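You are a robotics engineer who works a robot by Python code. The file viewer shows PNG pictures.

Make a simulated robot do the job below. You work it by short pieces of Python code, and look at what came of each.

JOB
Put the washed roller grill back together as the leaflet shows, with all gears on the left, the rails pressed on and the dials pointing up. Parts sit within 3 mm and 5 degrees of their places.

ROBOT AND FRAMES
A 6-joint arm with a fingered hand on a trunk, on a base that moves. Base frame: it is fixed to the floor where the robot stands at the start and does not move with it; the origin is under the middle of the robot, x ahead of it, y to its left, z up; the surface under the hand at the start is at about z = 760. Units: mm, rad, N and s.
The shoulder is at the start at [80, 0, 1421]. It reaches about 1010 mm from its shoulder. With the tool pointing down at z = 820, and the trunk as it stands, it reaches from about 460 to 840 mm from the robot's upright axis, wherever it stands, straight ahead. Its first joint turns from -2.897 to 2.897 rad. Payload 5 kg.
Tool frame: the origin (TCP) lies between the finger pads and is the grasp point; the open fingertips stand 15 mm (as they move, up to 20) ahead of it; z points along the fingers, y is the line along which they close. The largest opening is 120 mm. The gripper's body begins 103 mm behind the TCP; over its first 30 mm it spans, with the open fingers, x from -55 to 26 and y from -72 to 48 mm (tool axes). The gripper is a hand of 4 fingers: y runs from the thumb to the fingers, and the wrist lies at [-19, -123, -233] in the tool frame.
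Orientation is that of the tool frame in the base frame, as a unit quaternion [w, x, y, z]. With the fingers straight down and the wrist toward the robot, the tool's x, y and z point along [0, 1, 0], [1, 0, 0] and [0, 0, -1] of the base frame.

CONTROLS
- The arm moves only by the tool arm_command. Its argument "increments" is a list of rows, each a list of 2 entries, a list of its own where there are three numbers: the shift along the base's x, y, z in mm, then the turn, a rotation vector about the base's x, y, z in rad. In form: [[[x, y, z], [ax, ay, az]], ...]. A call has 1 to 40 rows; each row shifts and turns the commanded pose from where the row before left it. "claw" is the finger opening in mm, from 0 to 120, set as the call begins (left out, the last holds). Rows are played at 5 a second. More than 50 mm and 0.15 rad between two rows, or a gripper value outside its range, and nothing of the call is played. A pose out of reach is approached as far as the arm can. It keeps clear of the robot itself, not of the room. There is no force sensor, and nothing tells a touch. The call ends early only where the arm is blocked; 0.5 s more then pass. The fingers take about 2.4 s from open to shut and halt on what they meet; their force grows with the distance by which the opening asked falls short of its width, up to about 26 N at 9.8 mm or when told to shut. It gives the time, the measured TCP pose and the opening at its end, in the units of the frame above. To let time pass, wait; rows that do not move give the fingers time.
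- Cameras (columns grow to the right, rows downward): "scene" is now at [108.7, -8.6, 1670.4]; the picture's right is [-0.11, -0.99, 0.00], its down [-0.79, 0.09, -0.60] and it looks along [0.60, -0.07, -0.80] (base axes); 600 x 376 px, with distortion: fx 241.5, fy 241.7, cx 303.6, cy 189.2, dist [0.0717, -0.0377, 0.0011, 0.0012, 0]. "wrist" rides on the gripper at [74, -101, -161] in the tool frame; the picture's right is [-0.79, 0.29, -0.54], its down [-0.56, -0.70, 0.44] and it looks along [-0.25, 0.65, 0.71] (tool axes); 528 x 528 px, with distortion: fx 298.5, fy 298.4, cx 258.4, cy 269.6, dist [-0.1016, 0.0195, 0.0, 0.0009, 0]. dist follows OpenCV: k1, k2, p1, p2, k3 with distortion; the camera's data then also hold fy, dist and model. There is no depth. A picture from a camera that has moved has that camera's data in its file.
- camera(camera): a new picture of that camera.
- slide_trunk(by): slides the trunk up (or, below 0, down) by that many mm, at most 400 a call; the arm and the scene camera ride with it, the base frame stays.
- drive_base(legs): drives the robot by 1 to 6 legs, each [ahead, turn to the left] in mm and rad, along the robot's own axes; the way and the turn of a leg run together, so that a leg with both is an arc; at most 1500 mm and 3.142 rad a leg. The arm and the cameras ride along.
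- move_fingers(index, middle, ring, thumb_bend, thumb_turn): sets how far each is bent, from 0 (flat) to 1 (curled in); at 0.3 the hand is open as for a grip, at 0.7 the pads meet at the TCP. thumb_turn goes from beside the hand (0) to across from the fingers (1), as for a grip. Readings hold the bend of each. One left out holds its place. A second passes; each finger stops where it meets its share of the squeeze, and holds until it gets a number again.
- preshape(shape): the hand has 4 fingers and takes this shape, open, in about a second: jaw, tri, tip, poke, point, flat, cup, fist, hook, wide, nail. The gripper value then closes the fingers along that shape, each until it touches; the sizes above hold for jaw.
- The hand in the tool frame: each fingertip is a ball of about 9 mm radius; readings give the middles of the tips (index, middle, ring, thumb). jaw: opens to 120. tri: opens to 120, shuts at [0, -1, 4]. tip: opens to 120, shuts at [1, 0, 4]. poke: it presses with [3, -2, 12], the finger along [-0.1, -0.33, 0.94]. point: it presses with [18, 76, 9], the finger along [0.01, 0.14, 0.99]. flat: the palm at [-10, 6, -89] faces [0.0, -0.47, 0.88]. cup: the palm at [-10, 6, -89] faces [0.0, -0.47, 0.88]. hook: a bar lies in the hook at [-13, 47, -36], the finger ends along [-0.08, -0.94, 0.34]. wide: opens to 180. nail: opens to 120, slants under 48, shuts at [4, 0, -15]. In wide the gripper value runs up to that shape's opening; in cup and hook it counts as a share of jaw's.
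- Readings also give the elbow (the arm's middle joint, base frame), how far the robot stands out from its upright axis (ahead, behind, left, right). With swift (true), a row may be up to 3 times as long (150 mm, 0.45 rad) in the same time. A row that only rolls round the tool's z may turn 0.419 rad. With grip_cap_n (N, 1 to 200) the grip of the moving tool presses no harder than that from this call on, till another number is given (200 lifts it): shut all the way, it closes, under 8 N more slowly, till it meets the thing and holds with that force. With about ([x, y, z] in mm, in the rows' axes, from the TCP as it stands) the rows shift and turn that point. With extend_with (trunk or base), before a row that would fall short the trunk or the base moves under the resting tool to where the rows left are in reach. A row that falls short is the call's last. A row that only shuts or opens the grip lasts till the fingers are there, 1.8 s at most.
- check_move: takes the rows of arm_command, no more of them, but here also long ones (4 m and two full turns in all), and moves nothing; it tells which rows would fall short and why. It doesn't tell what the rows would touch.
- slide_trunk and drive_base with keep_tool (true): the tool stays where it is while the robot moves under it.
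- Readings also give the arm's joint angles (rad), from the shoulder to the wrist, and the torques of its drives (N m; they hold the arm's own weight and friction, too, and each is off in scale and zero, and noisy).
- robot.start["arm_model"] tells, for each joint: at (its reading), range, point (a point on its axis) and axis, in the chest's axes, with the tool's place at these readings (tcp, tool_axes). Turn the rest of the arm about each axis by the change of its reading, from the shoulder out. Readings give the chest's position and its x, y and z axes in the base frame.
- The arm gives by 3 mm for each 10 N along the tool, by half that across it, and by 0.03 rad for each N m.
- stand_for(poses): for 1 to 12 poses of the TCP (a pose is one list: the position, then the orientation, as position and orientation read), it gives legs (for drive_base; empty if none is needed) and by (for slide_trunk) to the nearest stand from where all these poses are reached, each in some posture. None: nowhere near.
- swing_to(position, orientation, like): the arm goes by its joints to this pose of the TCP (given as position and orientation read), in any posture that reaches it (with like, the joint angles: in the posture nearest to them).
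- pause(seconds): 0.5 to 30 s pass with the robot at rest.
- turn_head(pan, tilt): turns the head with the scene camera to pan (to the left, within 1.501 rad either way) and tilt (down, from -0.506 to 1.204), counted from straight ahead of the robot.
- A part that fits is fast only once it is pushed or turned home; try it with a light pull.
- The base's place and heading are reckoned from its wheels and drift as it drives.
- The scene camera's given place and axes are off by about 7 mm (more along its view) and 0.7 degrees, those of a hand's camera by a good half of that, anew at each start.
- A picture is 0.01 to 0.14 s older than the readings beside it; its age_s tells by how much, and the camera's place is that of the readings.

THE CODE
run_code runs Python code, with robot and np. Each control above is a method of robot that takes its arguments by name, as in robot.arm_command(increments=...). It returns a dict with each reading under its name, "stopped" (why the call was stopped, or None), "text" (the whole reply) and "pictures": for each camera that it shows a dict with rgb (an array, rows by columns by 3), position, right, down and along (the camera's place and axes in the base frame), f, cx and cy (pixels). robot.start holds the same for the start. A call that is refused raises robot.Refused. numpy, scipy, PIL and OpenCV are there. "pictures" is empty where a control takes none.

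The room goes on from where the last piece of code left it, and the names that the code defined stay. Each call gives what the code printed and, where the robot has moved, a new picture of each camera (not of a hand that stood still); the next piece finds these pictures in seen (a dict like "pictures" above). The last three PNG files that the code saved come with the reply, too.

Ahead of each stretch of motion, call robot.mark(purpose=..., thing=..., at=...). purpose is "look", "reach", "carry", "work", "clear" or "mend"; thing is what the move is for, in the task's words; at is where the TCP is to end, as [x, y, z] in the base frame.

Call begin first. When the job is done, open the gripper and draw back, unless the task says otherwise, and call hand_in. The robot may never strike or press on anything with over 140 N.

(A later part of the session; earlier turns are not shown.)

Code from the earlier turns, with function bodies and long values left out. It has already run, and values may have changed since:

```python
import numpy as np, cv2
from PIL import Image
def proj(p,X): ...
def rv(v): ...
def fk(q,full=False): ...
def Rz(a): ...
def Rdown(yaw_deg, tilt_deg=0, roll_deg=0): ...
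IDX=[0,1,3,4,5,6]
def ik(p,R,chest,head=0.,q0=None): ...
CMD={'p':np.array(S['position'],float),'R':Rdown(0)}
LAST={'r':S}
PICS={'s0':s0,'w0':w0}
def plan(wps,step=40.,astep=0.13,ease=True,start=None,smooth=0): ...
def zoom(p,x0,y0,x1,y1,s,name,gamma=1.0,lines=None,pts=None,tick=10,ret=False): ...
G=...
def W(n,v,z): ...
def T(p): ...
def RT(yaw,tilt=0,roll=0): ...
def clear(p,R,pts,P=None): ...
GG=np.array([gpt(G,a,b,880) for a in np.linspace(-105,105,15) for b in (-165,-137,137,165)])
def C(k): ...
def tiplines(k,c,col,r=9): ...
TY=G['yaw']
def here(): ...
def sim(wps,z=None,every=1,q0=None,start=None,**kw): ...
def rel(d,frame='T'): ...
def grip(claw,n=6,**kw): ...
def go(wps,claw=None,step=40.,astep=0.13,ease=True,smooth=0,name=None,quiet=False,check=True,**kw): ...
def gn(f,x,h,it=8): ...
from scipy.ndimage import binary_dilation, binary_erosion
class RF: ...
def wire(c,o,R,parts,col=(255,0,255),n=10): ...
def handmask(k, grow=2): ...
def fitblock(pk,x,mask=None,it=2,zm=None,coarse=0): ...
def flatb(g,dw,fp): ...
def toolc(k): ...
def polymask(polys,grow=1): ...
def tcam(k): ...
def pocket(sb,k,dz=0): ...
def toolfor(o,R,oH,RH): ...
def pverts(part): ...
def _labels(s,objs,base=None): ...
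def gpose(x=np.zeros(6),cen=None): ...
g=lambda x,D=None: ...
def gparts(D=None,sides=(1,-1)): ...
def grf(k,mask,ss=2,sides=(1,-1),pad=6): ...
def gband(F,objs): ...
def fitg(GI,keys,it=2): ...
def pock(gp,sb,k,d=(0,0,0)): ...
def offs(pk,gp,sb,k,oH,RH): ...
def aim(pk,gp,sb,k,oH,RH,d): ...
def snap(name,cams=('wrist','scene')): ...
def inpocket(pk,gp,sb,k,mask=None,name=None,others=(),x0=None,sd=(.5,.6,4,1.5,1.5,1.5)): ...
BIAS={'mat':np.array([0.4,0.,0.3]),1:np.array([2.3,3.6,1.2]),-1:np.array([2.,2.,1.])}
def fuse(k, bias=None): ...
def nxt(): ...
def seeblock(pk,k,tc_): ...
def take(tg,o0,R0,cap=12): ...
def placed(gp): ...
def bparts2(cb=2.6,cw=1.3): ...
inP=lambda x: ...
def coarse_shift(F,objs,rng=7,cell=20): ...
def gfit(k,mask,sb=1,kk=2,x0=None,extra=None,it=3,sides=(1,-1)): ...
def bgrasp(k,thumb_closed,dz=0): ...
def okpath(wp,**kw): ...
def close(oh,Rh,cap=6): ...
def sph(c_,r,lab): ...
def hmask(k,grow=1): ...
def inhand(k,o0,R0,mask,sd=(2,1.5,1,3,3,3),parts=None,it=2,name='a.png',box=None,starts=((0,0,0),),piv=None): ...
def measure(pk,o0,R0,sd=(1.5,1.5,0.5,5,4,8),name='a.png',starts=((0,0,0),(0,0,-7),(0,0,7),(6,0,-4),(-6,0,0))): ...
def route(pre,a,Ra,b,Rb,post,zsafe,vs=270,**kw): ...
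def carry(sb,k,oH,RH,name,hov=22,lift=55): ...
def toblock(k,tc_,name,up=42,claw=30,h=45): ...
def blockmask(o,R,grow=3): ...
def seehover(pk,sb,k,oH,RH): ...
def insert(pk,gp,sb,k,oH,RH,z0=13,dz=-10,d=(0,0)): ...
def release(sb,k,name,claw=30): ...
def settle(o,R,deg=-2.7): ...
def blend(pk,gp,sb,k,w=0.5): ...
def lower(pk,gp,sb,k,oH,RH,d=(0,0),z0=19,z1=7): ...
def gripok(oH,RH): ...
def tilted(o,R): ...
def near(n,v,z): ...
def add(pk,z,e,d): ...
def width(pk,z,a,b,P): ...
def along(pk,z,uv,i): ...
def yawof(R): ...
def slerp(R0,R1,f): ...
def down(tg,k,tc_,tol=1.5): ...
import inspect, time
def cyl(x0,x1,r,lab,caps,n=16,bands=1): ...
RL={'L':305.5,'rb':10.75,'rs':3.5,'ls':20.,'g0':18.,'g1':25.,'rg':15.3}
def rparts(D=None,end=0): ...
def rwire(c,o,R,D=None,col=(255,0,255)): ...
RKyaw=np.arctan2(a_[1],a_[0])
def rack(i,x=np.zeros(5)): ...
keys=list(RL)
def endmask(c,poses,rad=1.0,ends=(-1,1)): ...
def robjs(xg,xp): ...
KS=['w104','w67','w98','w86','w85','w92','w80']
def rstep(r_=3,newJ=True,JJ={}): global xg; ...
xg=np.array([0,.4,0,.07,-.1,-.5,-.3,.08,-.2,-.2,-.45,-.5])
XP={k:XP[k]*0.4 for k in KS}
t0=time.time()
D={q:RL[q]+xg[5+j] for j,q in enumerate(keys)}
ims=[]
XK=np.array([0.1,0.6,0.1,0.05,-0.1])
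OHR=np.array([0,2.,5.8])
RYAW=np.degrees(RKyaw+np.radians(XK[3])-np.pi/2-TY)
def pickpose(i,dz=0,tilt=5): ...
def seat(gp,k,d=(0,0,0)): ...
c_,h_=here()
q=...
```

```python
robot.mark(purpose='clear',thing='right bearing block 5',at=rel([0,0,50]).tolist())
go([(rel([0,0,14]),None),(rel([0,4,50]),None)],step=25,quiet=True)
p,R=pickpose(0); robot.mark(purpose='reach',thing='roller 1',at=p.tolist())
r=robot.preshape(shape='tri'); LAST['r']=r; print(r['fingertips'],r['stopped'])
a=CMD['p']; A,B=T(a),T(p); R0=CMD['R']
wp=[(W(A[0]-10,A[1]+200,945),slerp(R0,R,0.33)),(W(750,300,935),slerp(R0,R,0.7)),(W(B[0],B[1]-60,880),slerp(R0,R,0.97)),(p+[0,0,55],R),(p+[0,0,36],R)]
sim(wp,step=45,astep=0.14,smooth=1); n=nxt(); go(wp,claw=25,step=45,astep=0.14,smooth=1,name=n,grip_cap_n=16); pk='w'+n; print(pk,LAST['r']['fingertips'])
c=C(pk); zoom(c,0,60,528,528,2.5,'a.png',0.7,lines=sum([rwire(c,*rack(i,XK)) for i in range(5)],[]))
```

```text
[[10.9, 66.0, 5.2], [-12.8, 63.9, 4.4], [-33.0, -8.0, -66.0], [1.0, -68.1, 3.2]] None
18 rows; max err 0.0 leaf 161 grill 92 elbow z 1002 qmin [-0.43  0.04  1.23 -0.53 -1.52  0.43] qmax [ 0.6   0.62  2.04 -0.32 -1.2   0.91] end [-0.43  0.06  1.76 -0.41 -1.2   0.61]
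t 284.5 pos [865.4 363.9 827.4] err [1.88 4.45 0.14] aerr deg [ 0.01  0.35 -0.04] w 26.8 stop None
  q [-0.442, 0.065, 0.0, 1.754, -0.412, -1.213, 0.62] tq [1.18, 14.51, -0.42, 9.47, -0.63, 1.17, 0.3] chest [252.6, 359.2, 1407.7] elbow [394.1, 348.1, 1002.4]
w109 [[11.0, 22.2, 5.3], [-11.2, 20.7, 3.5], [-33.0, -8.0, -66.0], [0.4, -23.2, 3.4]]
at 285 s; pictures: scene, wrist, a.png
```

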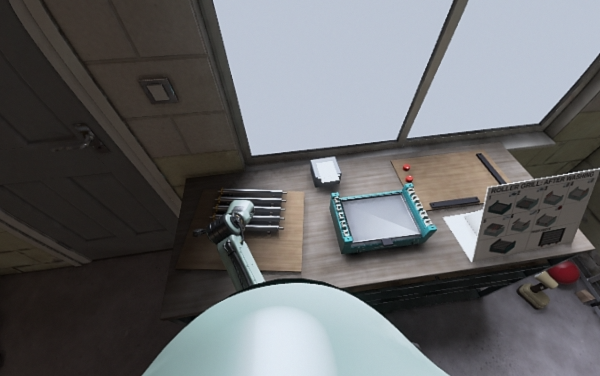

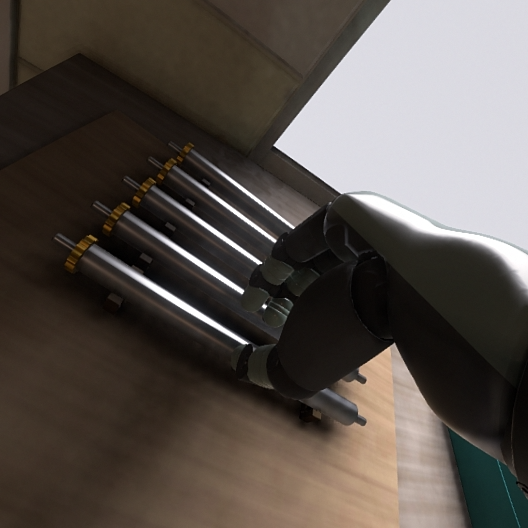

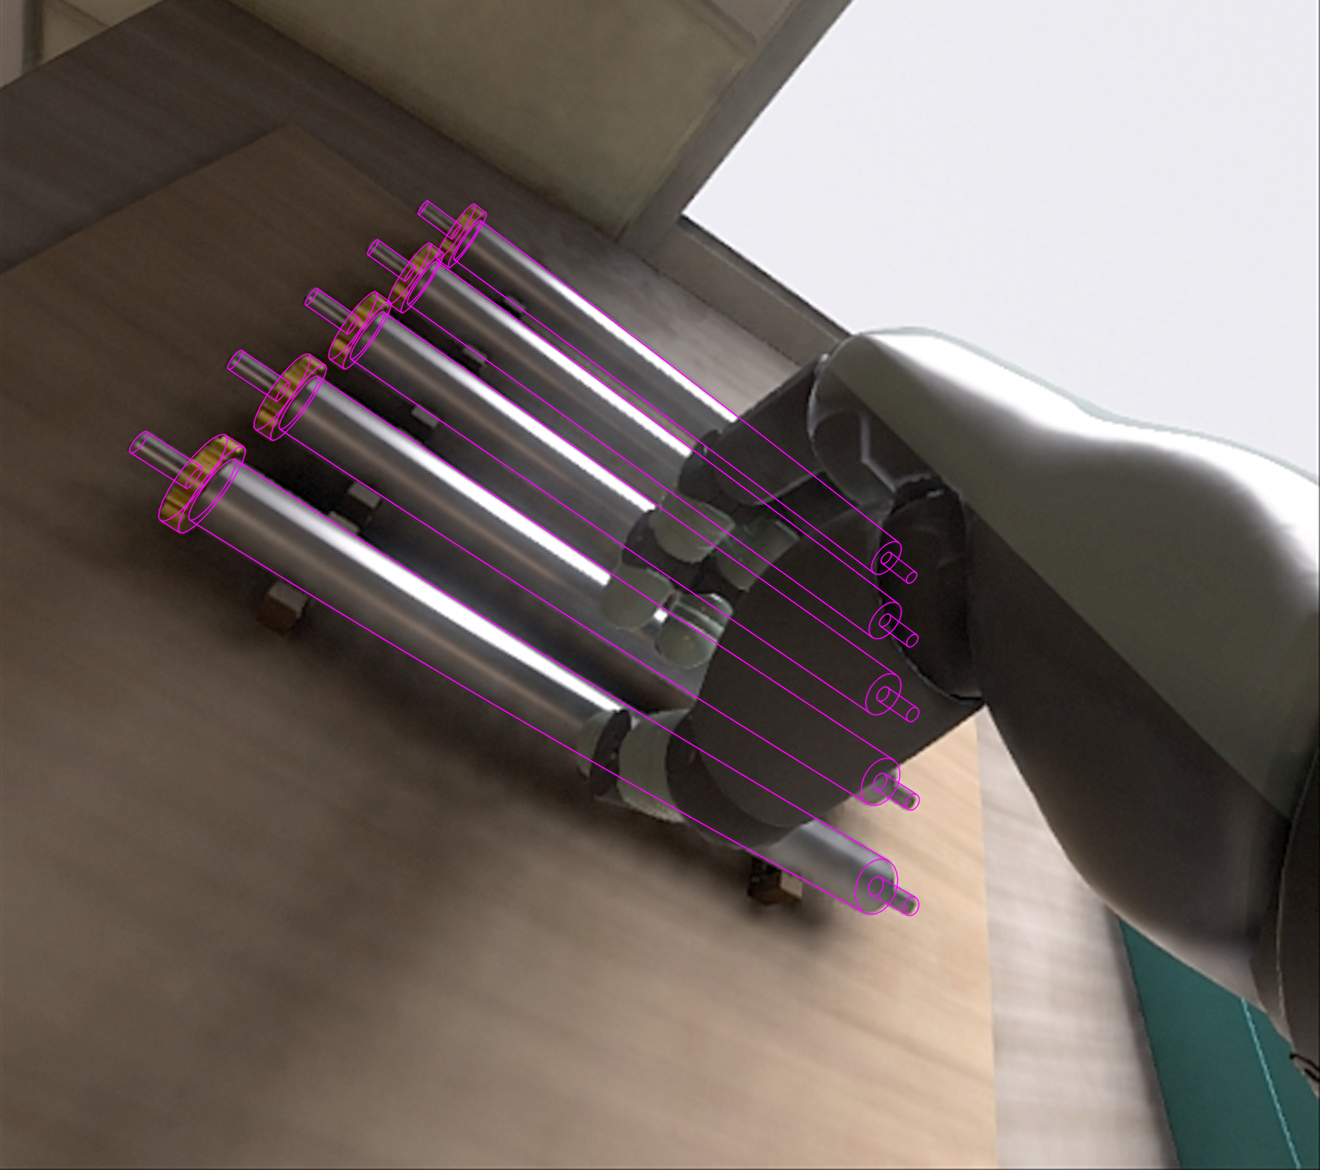

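```python
def rackfit(pk,i):
    c=C(pk); ids=range(i,5); M=endmask(c,[rack(j,XK) for j in ids])&handmask(pk,4); yy,xx=np.nonzero(M)
    F=RF(c,[xx.min(),yy.min(),xx.max()+1,yy.max()+1],M,ss=2,sig=2.5); P=rparts(); sd=np.array([2,2,1.5,.3])
    g=lambda x:[(*rack(j,XK+np.r_[x,0]),P,10*j) for j in ids]; f=lambda x:np.r_[F.res(g(x),sc=0.03)*0.3,x/sd]; x=np.zeros(4)
    for r_ in(3,2): F.band(g(x),r=r_); x,cs=gn(f,x,[.3,.3,.3,.1],4)
    o,R=rack(i,XK+np.r_[x,0]); pt,Rt=toolc(pk); print('rack dx',x.round(2),'roller in tool',(Rt.T@(o-pt)).round(1),'axis',(Rt.T@R[:,0]).round(4),'bias',((pt-PICS[pk]['cmd'][0])-(o-rack(i,XK)[0])).round(1))
    L=sum([rwire(c,o_,R_) for o_,R_,_,_ in g(x)],[]); u=proj(c,[o+R[:,0]*140,o-R[:,0]*140])
    Image.fromarray(np.hstack([zoom(c,a-45,b-45,a+45,b+45,7,'',0.6,lines=L,ret=True) for a,b in u])).save('a.png'); return o,R
t0=time.time(); o,R=rackfit(pk,0); print(time.time()-t0)
```

```text
rack dx [-0.23 -0.81 -1.61 -0.05] roller in tool [-1.9 -0.6 40.5] axis [ 1. -0. -0.] bias [0.2 4.4 0.8]
Traceback (most recent call last):
  File "code191", line 9, in <module>
    t0=time.time(); o,R=rackfit(pk,0); print(time.time()-t0)
                        ~~~~~~~^^^^^^
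  File "code191", line 8, in rackfit
    Image.fromarray(np.hstack([zoom(c,a-45,b-45,a+45,b+45,7,'',0.6,lines=L,ret=True) for a,b in u])).save('a.png'); return o,R
                    ~~~~~~~~~^^^^^^^^^^^^^^^^^^^^^^^^^^^^^^^^^^^^^^^^^^^^^^^^^^^^^^^^^^^^^^^^^^^^^^
ValueError: all the input array dimensions except for the concatenation axis must match exactly, but along dimension 0, the array at index 0 has size 629 and the array at index 1 has size 630
at 285 s; pictures: none, as the robot has not moved
```

```python
def ends2(c,o,R,L,name='a.png',w=45,s=7,gamma=0.6):
    u=np.round(proj(c,[o+R[:,0]*140,o-R[:,0]*140])); Image.fromarray(np.hstack([zoom(c,a-w,b-w,a+w,b+w,s,'',gamma,lines=L,ret=True) for a,b in u])).save(name)
def rackfit(pk,i):
    c=C(pk); ids=range(i,5); M=endmask(c,[rack(j,XK) for j in ids])&handmask(pk,4); yy,xx=np.nonzero(M)
    F=RF(c,[xx.min(),yy.min(),xx.max()+1,yy.max()+1],M,ss=2,sig=2.5); P=rparts(); sd=np.array([2,2,1.5,.3])
    g=lambda x:[(*rack(j,XK+np.r_[x,0]),P,10*j) for j in ids]; f=lambda x:np.r_[F.res(g(x),sc=0.03)*0.3,x/sd]; x=np.zeros(4)
    for r_ in(3,2): F.band(g(x),r=r_); x,cs=gn(f,x,[.3,.3,.3,.1],4)
    o,R=rack(i,XK+np.r_[x,0]); pt,Rt=toolc(pk); print('rack dx',x.round(2),'roller in tool',(Rt.T@(o-pt)).round(1),'axis',(Rt.T@R[:,0]).round(4),'bias',((pt-PICS[pk]['cmd'][0])-(o-rack(i,XK)[0])).round(1))
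    ends2(c,o,R,sum([rwire(c,o_,R_) for o_,R_,_,_ in g(x)],[])); return o,R
def rdown(pk,o):
    pt,Rt=toolc(pk); p=PICS[pk]['cmd'][0]+(o-Rt@OHR-pt); n=nxt(); go([(p+[0,0,24],None),(p,None)],step=11,name=n); return 'w'+n
o,R=rack(0,XK+np.r_[-0.23,-0.81,-1.61,-0.05,0]); pk=rdown(pk,o); print(LAST['r']['fingertips'])
o,R=rackfit(pk,0)
```

```text
t 285.9 pos [864.  360.  797.4] err [1.13 2.43 4.96] aerr deg [-0.13 -0.28 -0.03] w 27.1 stop None
  q [-0.436, 0.052, 0.0, 1.676, -0.429, -1.121, 0.658] tq [-0.05, 10.22, -0.25, 6.65, -0.27, 0.44, 0.23] chest [251.9, 359.9, 1408.0] elbow [386.3, 347.3, 1002.1]
[[11.0, 22.2, 5.3], [-11.9, 20.0, 3.4], [-33.0, -8.0, -66.0], [0.4, -23.2, 3.4]]
rack dx [-0.24 -1.12 -1.43 -0.06] roller in tool [ 1.5  0.9 10.7] axis [ 1. -0.  0.] bias [0.1 2.8 5.8]
at 286 s; pictures: scene, wrist, a.png
```

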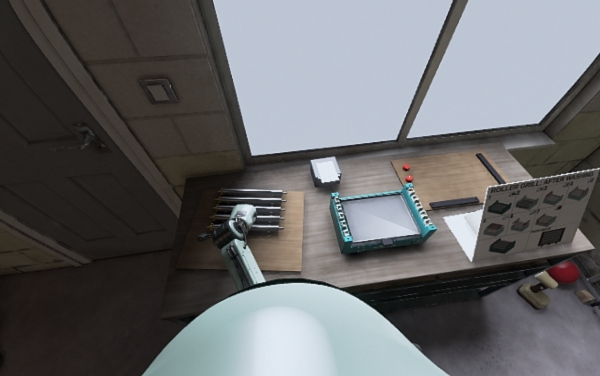

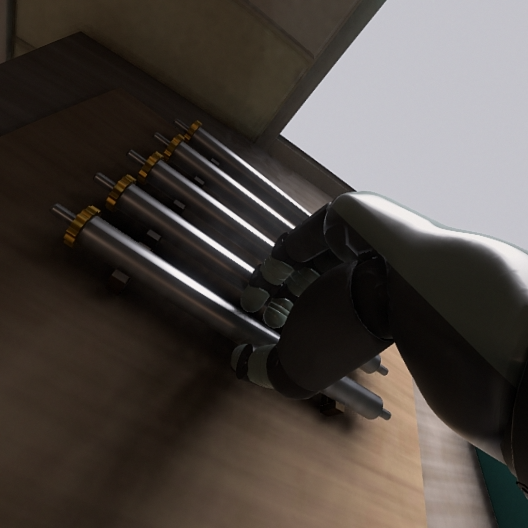

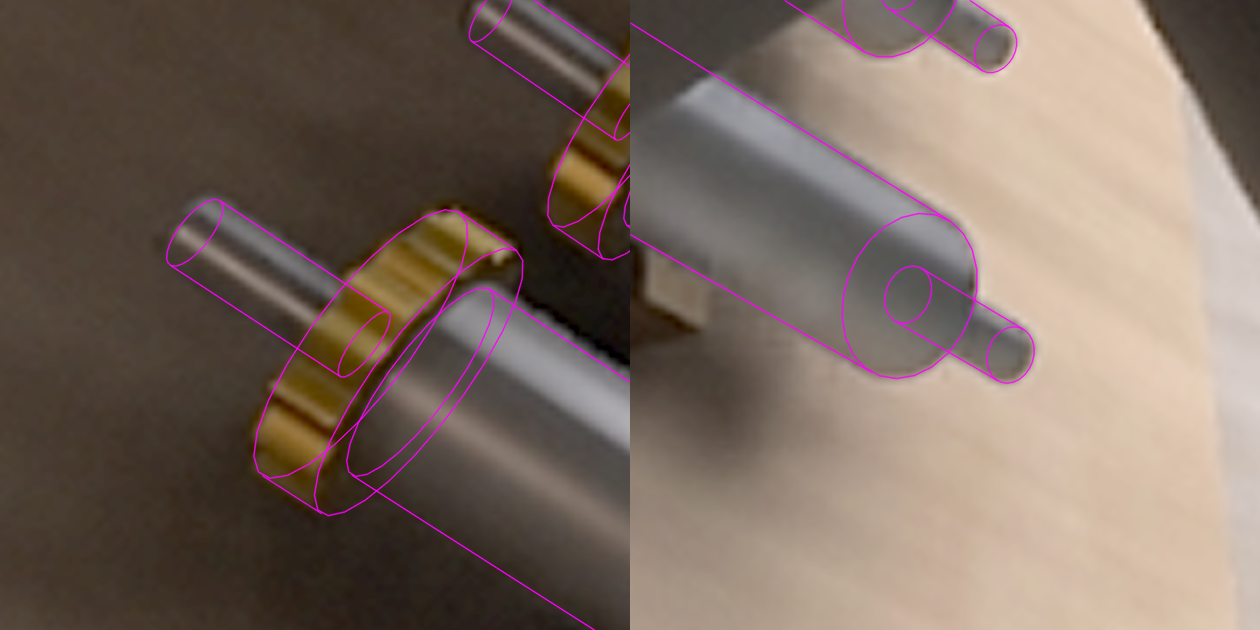

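```python
ims=[]
for k,x in(('w109',[-0.23,-0.81,-1.61,-0.05,0]),('w110',[-0.24,-1.12,-1.43,-0.06,0])):
    c=C(k); L=sum([rwire(c,*rack(j,XK+x)) for j in (0,1)],[])+tiplines(k,c,(0,255,0))
    ims.append(np.vstack([zoom(c,210,260,330,390,7,'',0.45,lines=L,ret=True),zoom(c,210,260,330,390,7,'',0.45,ret=True)]))
Image.fromarray(np.hstack(ims)).save('a.png')
for k in('w109','w110'): print(PICS[k]['rd']['bend'],PICS[k]['rd']['fingertips'],PICS[k]['rd']['joint torques'],PICS[k]['rd']['position'],toolc(k)[0],PICS[k]['cmd'][0])
q=np.array(LAST['r']['joint angles']); c_,h_=here()
J=np.array([Rz(h_)@(fk(q+np.eye(7)[i]*1e-4)[0]-fk(q)[0])/1e-4/1000 for i in IDX]); print(J.round(3))
dt=(np.array(PICS['w110']['rd']['joint torques'])-PICS['w109']['rd']['joint torques'])[IDX]; print(dt, -np.linalg.lstsq(J,dt,rcond=None)[0], CMD['R'].T@-np.linalg.lstsq(J,dt,rcond=None)[0])
```

```text
[0.62, 0.62, 0.95, 0.61, 1.0] [[11.0, 22.2, 5.3], [-11.2, 20.7, 3.5], [-33.0, -8.0, -66.0], [0.4, -23.2, 3.4]] [1.18, 14.51, -0.42, 9.47, -0.63, 1.17, 0.3] [865.4, 363.9, 827.4] [864.38 363.35 826.49] [863.52 359.45 827.26]
[0.62, 0.63, 0.95, 0.61, 1.0] [[11.0, 22.2, 5.3], [-11.9, 20.0, 3.4], [-33.0, -8.0, -66.0], [0.4, -23.2, 3.4]] [-0.05, 10.22, -0.25, 6.65, -0.27, 0.44, 0.23] [864.0, 360.0, 797.4] [863.91 359.75 796.83] [862.87 357.57 792.44]
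[[ 0.02 -0.54  0.  ]
 [ 0.6   0.1   0.53]
 [ 0.2   0.03  0.47]
 [-0.03  0.24 -0.06]
 [ 0.22  0.07  0.12]
 [ 0.03  0.03  0.01]]
[-1.23 -4.29 -2.82  0.36 -0.73 -0.07] [ 2.84 -1.84  4.91] [-0.49  3.77 -4.6 ]
at 286 s; pictures: a.png
```

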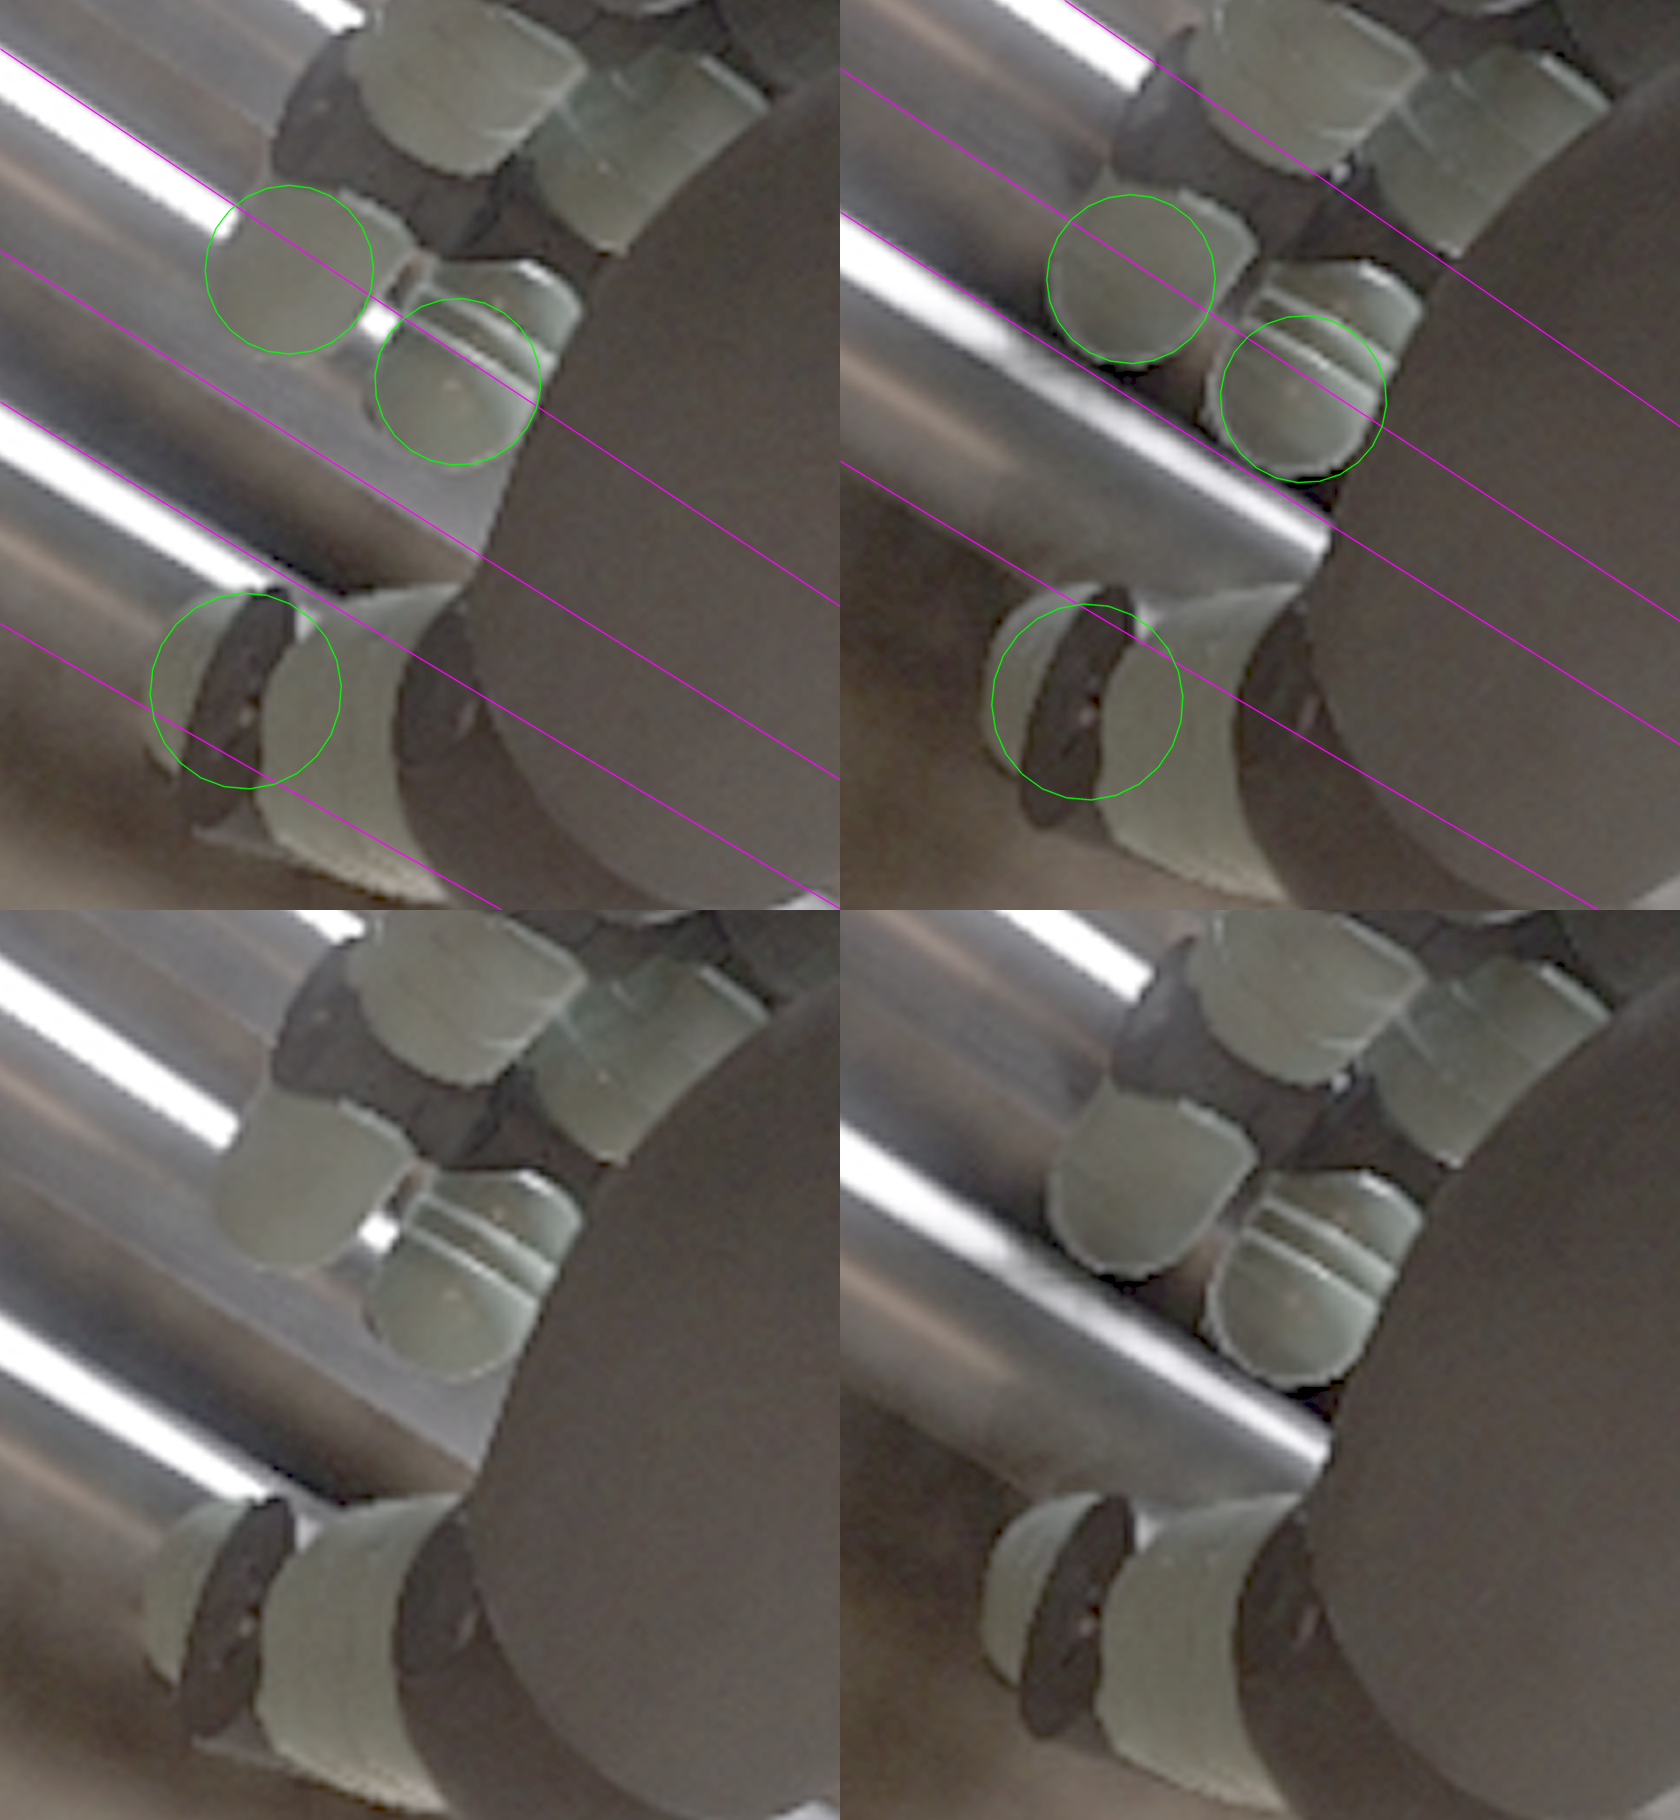

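```python
OHR=np.array([0,-1.,5.8]); yv=CMD['R'][:,1]*[1,1,0]
n=nxt(); go([(CMD['p']+3*yv+[0,0,1.5],None),(CMD['p']+3*yv,None)],step=2.5,name=n); pk='w'+n; print(LAST['r']['fingertips'])
o,R=rackfit(pk,0)
```

```text
t 286.5 pos [864.6 358.7 797.8] err [-0.99  2.37  5.36] aerr deg [-0.29 -0.25 -0.14] w 26.6 stop None
  q [-0.435, 0.056, 0.0, 1.672, -0.431, -1.121, 0.658] tq [0.49, 12.68, -0.16, 6.64, -0.11, 0.88, 0.24] chest [251.6, 359.8, 1408.0] elbow [391.2, 347.0, 1002.6]
[[11.0, 22.2, 5.3], [-11.3, 18.2, 4.1], [-33.0, -8.0, -66.0], [0.4, -23.2, 3.4]]
rack dx [ 0.11 -1.03 -1.03  0.11] roller in tool [ 1.6 -0.8 10.7] axis [ 1. -0. -0.] bias [-1.2  3.2  6. ]
at 286 s; pictures: scene, wrist, a.png
```

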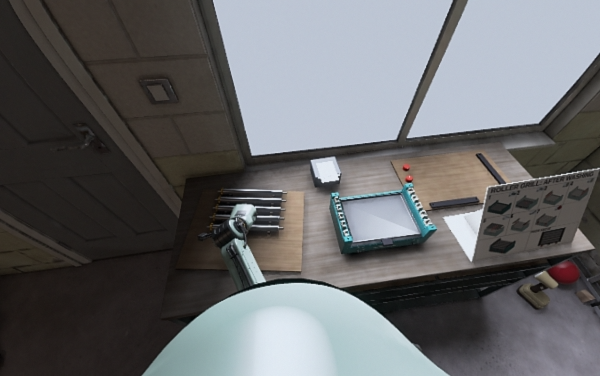

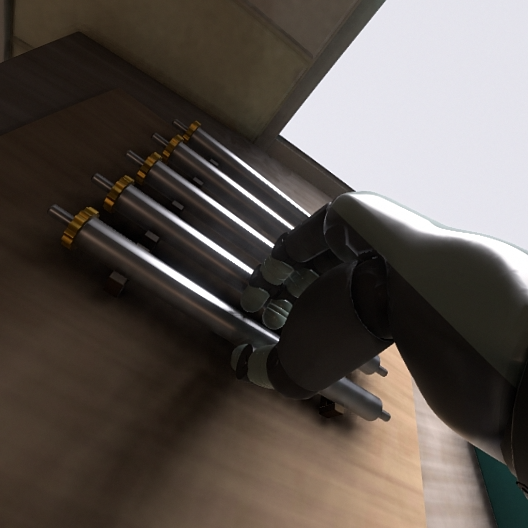

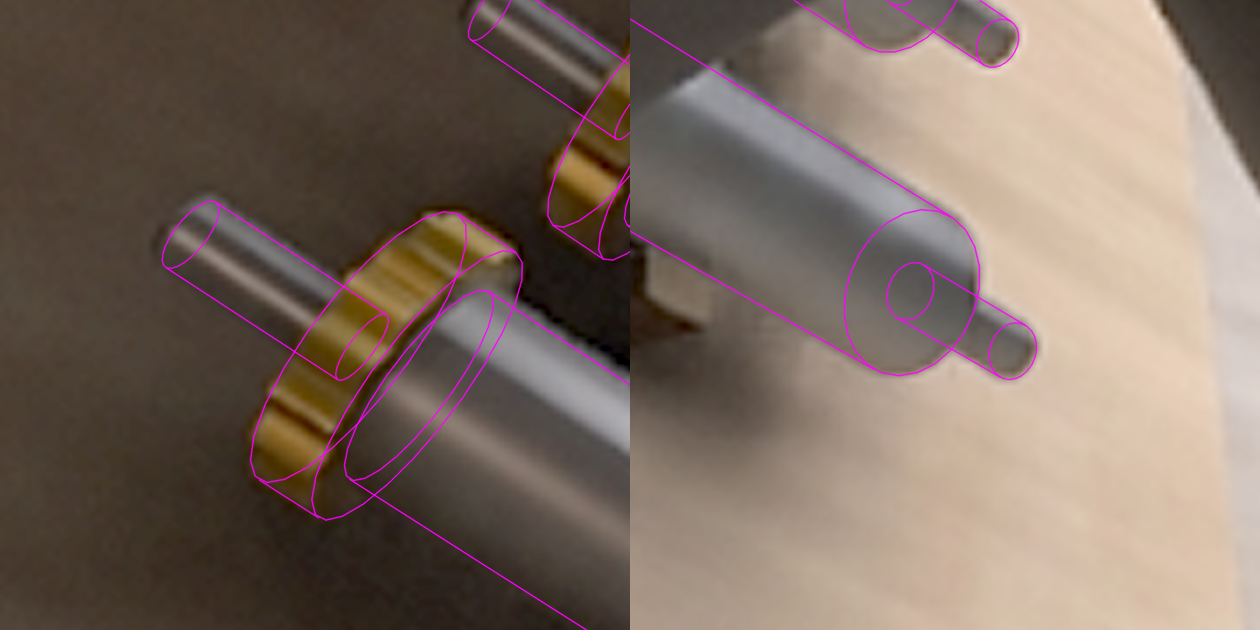

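```python
CMD['p']=CMD['p']; n=nxt(); go([(CMD['p']+[0,0,3],None)],claw=0,grip_cap_n=16,quiet=True); grip(0,1); snap(n); pk='w'+n
o,R=rackfit(pk,0)
```

```text
t 287.8 pos [864.9 359.  797.4] err [-0.69  2.67  1.96] aerr deg [ 0.1   0.42 -0.04] w 17.7 stop None
  q [-0.431, 0.059, 0.0, 1.672, -0.419, -1.129, 0.648] tq [1.5, 14.26, -0.08, 9.6, -0.82, 0.99, 0.17] chest [252.8, 359.3, 1406.9] elbow [390.4, 345.1, 1005.7]
  tips [[10.7, 15.4, 4.6], [-11.4, 14.7, 4.0], [-32.9, -8.4, -68.5], [0.3, -19.4, 3.3]] bend [0.66, 0.67, 0.97, 0.63, 1.0]
rack dx [-0.83 -1.57 -0.8  -0.07] roller in tool [ 1.3 -0.7 10.2] axis [ 1.  0. -0.] bias [-0.9  3.5  2.4]
at 288 s; pictures: scene, wrist, a.png
```

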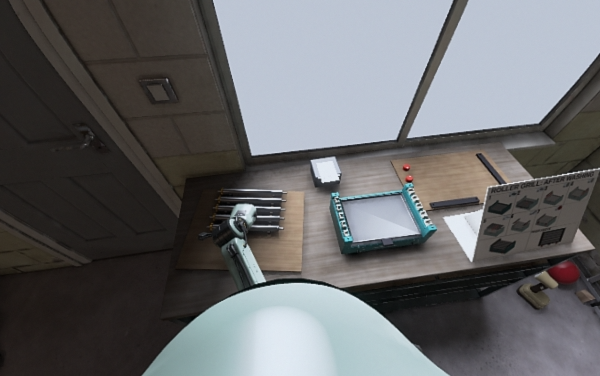

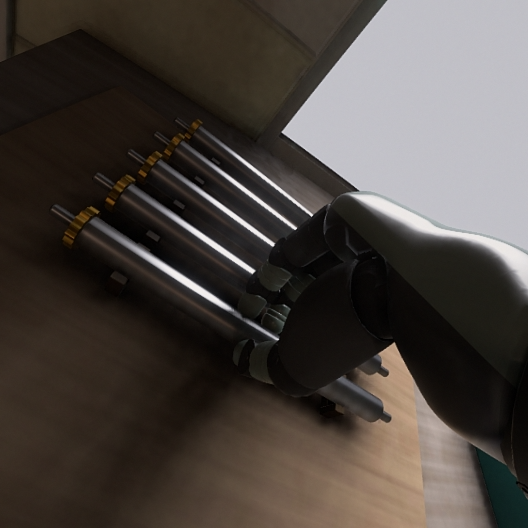

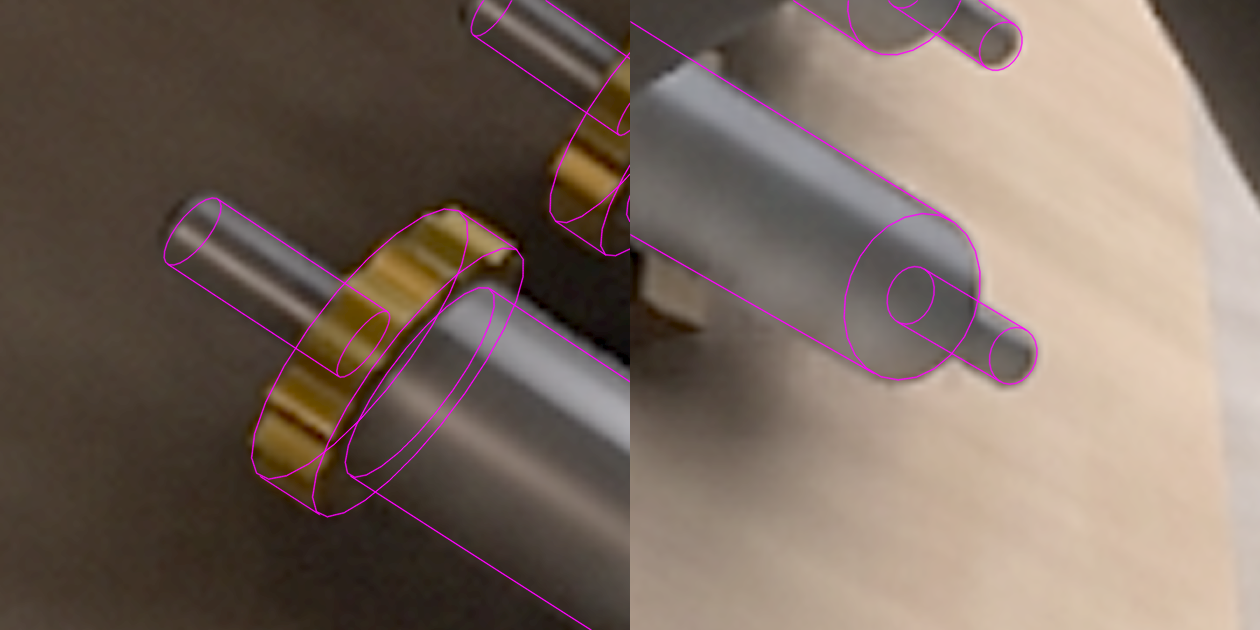

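```python
def rhand(pk,oH,aH=(1,0,0),sd=(2,0.7,2,2,2),extra=None,name='a.png',gamma=0.6):
    tc=tcam(pk); aH=np.array(aH,float); R0=rv(np.cross([1,0,0],aH)); P=rparts(); sd=np.array(sd,float)
    pz=lambda x:(oH+x[:3],rv(np.radians([0,x[3],x[4]]))@R0); x=np.zeros(5); FF=[]
    for e in(-1,1):
        M=endmask(tc,[pz(x)],ends=(e,)); M=binary_dilation(M,iterations=6)&handmask(pk,4); yy,xx=np.nonzero(M); F=RF(tc,[xx.min(),yy.min(),xx.max()+1,yy.max()+1],M,ss=3,sig=2.5)
        FF.append((F,F.labels(extra) if extra else None))
    g=lambda x:[(*pz(x),P,100)]; f=lambda x:np.concatenate([F.res(g(x),b,sc=0.03)*0.3 for F,b in FF]+[x/sd])
    for r_ in(4,3,2):
        for F,b in FF: F.band(g(x),b,r=r_,only=lambda l:l>100)
        x,cs=gn(f,x,[.3,.3,.3,.12,.12],5)
    o,R=pz(x); print('in hand',o.round(2),'ends L',(o+R[:,0]*152.5).round(1),'R',(o-R[:,0]*152.5).round(1),'cost',round(cs/sum(F.sel.sum() for F,b in FF),2))
    if name: ends2(tc,o,R,rwire(tc,o,R),name,gamma=gamma)
    return o,R[:,0]
robot.mark(purpose='carry',thing='roller 1',at=seat(gpose(),4)[0].tolist())
n=nxt(); go([(rel([0,0,8]),None),(rel([0,0,22]),None)],step=8,name=n); pk='w'+n; print(LAST['r']['fingertips'])
oH,aH=rhand(pk,np.array([1.3,-0.7,10.2]))
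```

```text
t 289.3 pos [865.  360.  817.5] err [-0.59  3.67  0.06] aerr deg [ 0.1   0.42 -0.04] w 16.5 stop None
  q [-0.433, 0.063, 0.0, 1.733, -0.41, -1.189, 0.621] tq [0.91, 15.49, -0.42, 10.71, -0.82, 1.23, 0.16] chest [253.2, 359.2, 1406.9] elbow [394.7, 346.7, 1004.4]
[[10.2, 13.3, 5.3], [-11.2, 14.1, 4.3], [-33.6, -5.7, -77.4], [0.0, -20.4, 2.6]]
in hand [ 1.18 -1.32 10.48] ends L [153.7  -0.4   9. ] R [-151.3   -2.3   12. ] cost 0.35
at 289 s; pictures: scene, wrist, a.png
```

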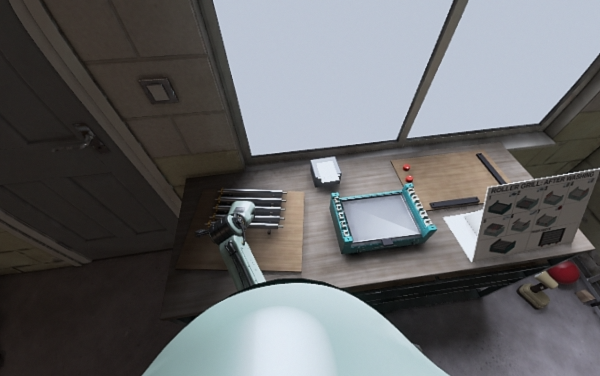

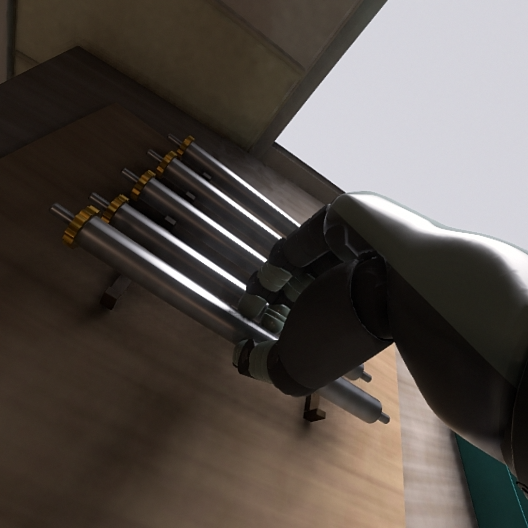

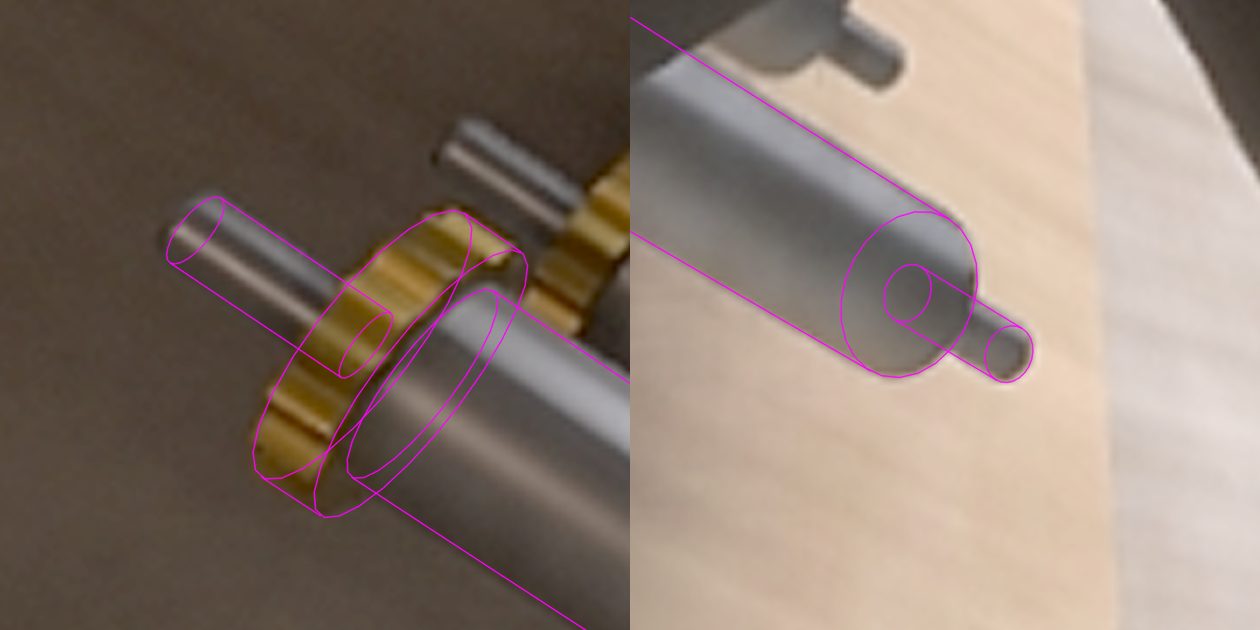

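```python
RL.update(L=305.5,g0=18.,g1=24.); oH=oH+[0.25,0,0]
def rtool(gp,k,d,oH,aH,tilt=25):
    o,R=seat(gp,k,d); R0=gp[1]@Rdown(0,tilt); Rt=rv(np.cross(R0@aH,R[:,0]))@R0; return o-Rt@oH,Rt
BIAS['r']=np.array([1.,0.8,1.5])
def rcarry(k,oH,aH,hov=23,tilt=25,lift=0):
    p,R=rtool(gpose(),k,(0,0,hov),oH,aH,tilt); p=p-BIAS['r']; A,B=T(CMD['p']),T(p); R0=CMD['R']; zt=G['zw']+72
    wp=[(rel([0,0,lift]),R0)] if lift else []
    for f,z in((0.03,860),(0.14,908),(0.3,zt),(0.85,zt),(0.97,zt-10)):
        q=A+(B-A)*f; q[2]=z; wp.append((W(*q),slerp(R0,R,min(1,f/0.9))))
    wp+=[(p+[0,0,10],R),(p,R)]
    for pp,RR in plan(wp,step=36,astep=0.1,smooth=1)[1]:
        for s in np.linspace(-153,153,9):
            e=T(pp+RR@(oH+aH*s))
            if 585<e[0]<815 and -140<e[1]<215 and e[2]-3.6<G['zw']+22: raise RuntimeError('low at %s'%e)
    n=nxt(); go(wp,step=36,astep=0.1,smooth=1,name=n); print(LAST['r']['fingertips']); return 'w'+n
pk=rcarry(4,oH,aH)
c=C(pk); pt,Rt=toolc(pk); gp=gpose()
zoom(c,0,100,528,528,3,'b.png',0.7,lines=wire(c,*gp,gparts()[1:-2])+rwire(c,pt+Rt@oH,Rt@rv(np.cross([1,0,0],aH)),col=(0,255,0)))
```

```text
t 293.4 pos [ 751.7 -149.2  902.1] err [-0.99  2.67  2.68] aerr deg [0.15 0.47 0.24] w 0.0 stop None
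  q [0.853, 0.314, 0.0, 1.463, 0.866, -1.105, -1.021] tq [0.16, 19.4, -0.66, 9.71, 1.41, 0.96, 0.28] chest [252.8, 359.2, 1406.9] elbow [398.4, 192.3, 1032.1]
[[12.5, 3.9, 3.8], [-12.9, 2.2, 4.2], [-33.4, -6.2, -76.3], [-0.4, -4.9, 2.3]]
at 293 s; pictures: scene, wrist, b.png
```

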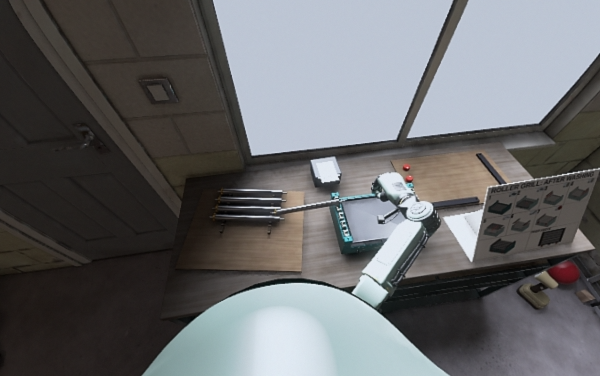

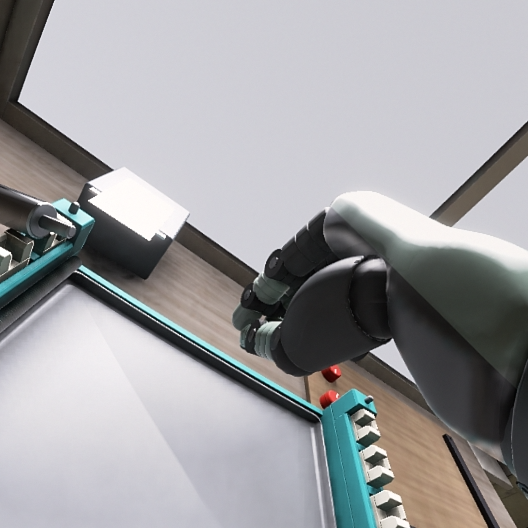

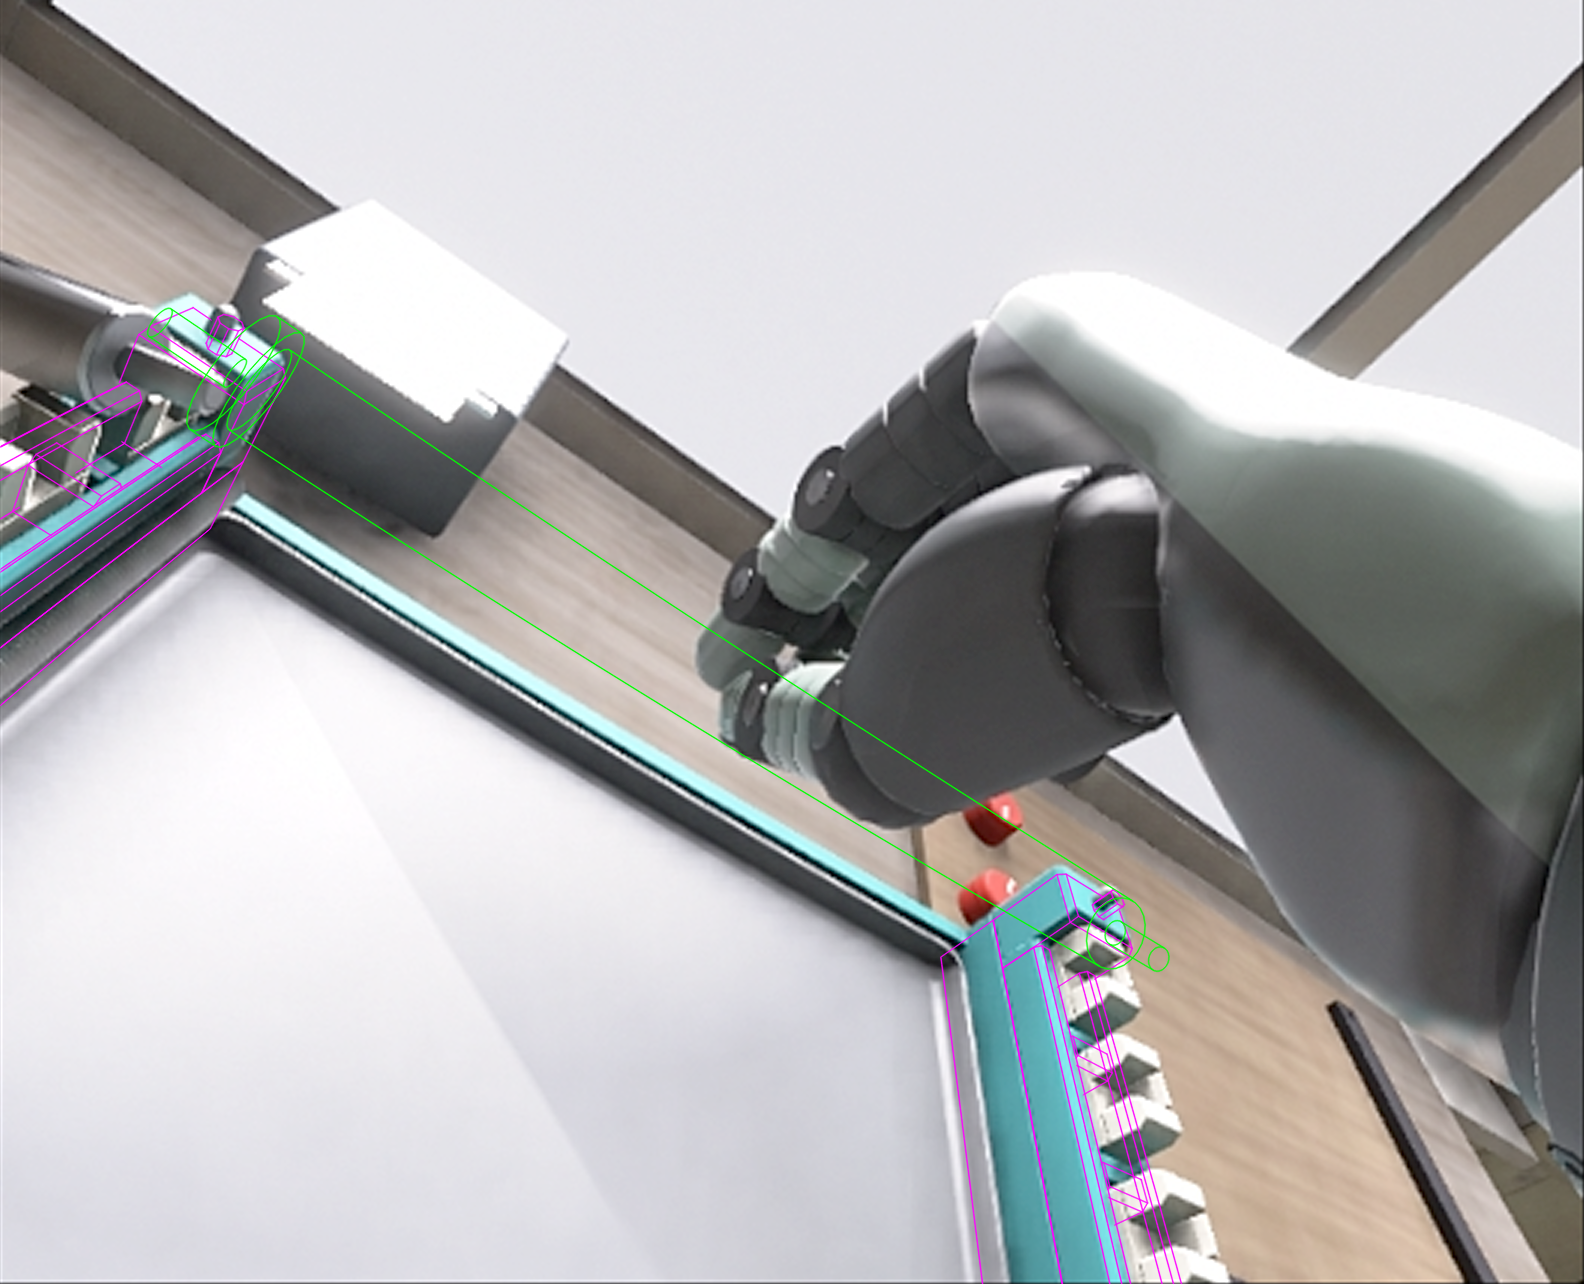

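```python
s=C('s'+pk[1:]); print(pk)
zoom(s,195,160,375,270,9,'a.png',0.7,lines=sum([rwire(s,*rack(j,XK)) for j in range(1,5)],[]))
zoom(s,195,160,375,270,9,'c.png',0.7)
c=C(pk); zoom(c,0,170,120,310,9,'b.png',0.7)
```

```text
w114
at 293 s; pictures: a.png, c.png, b.png
```

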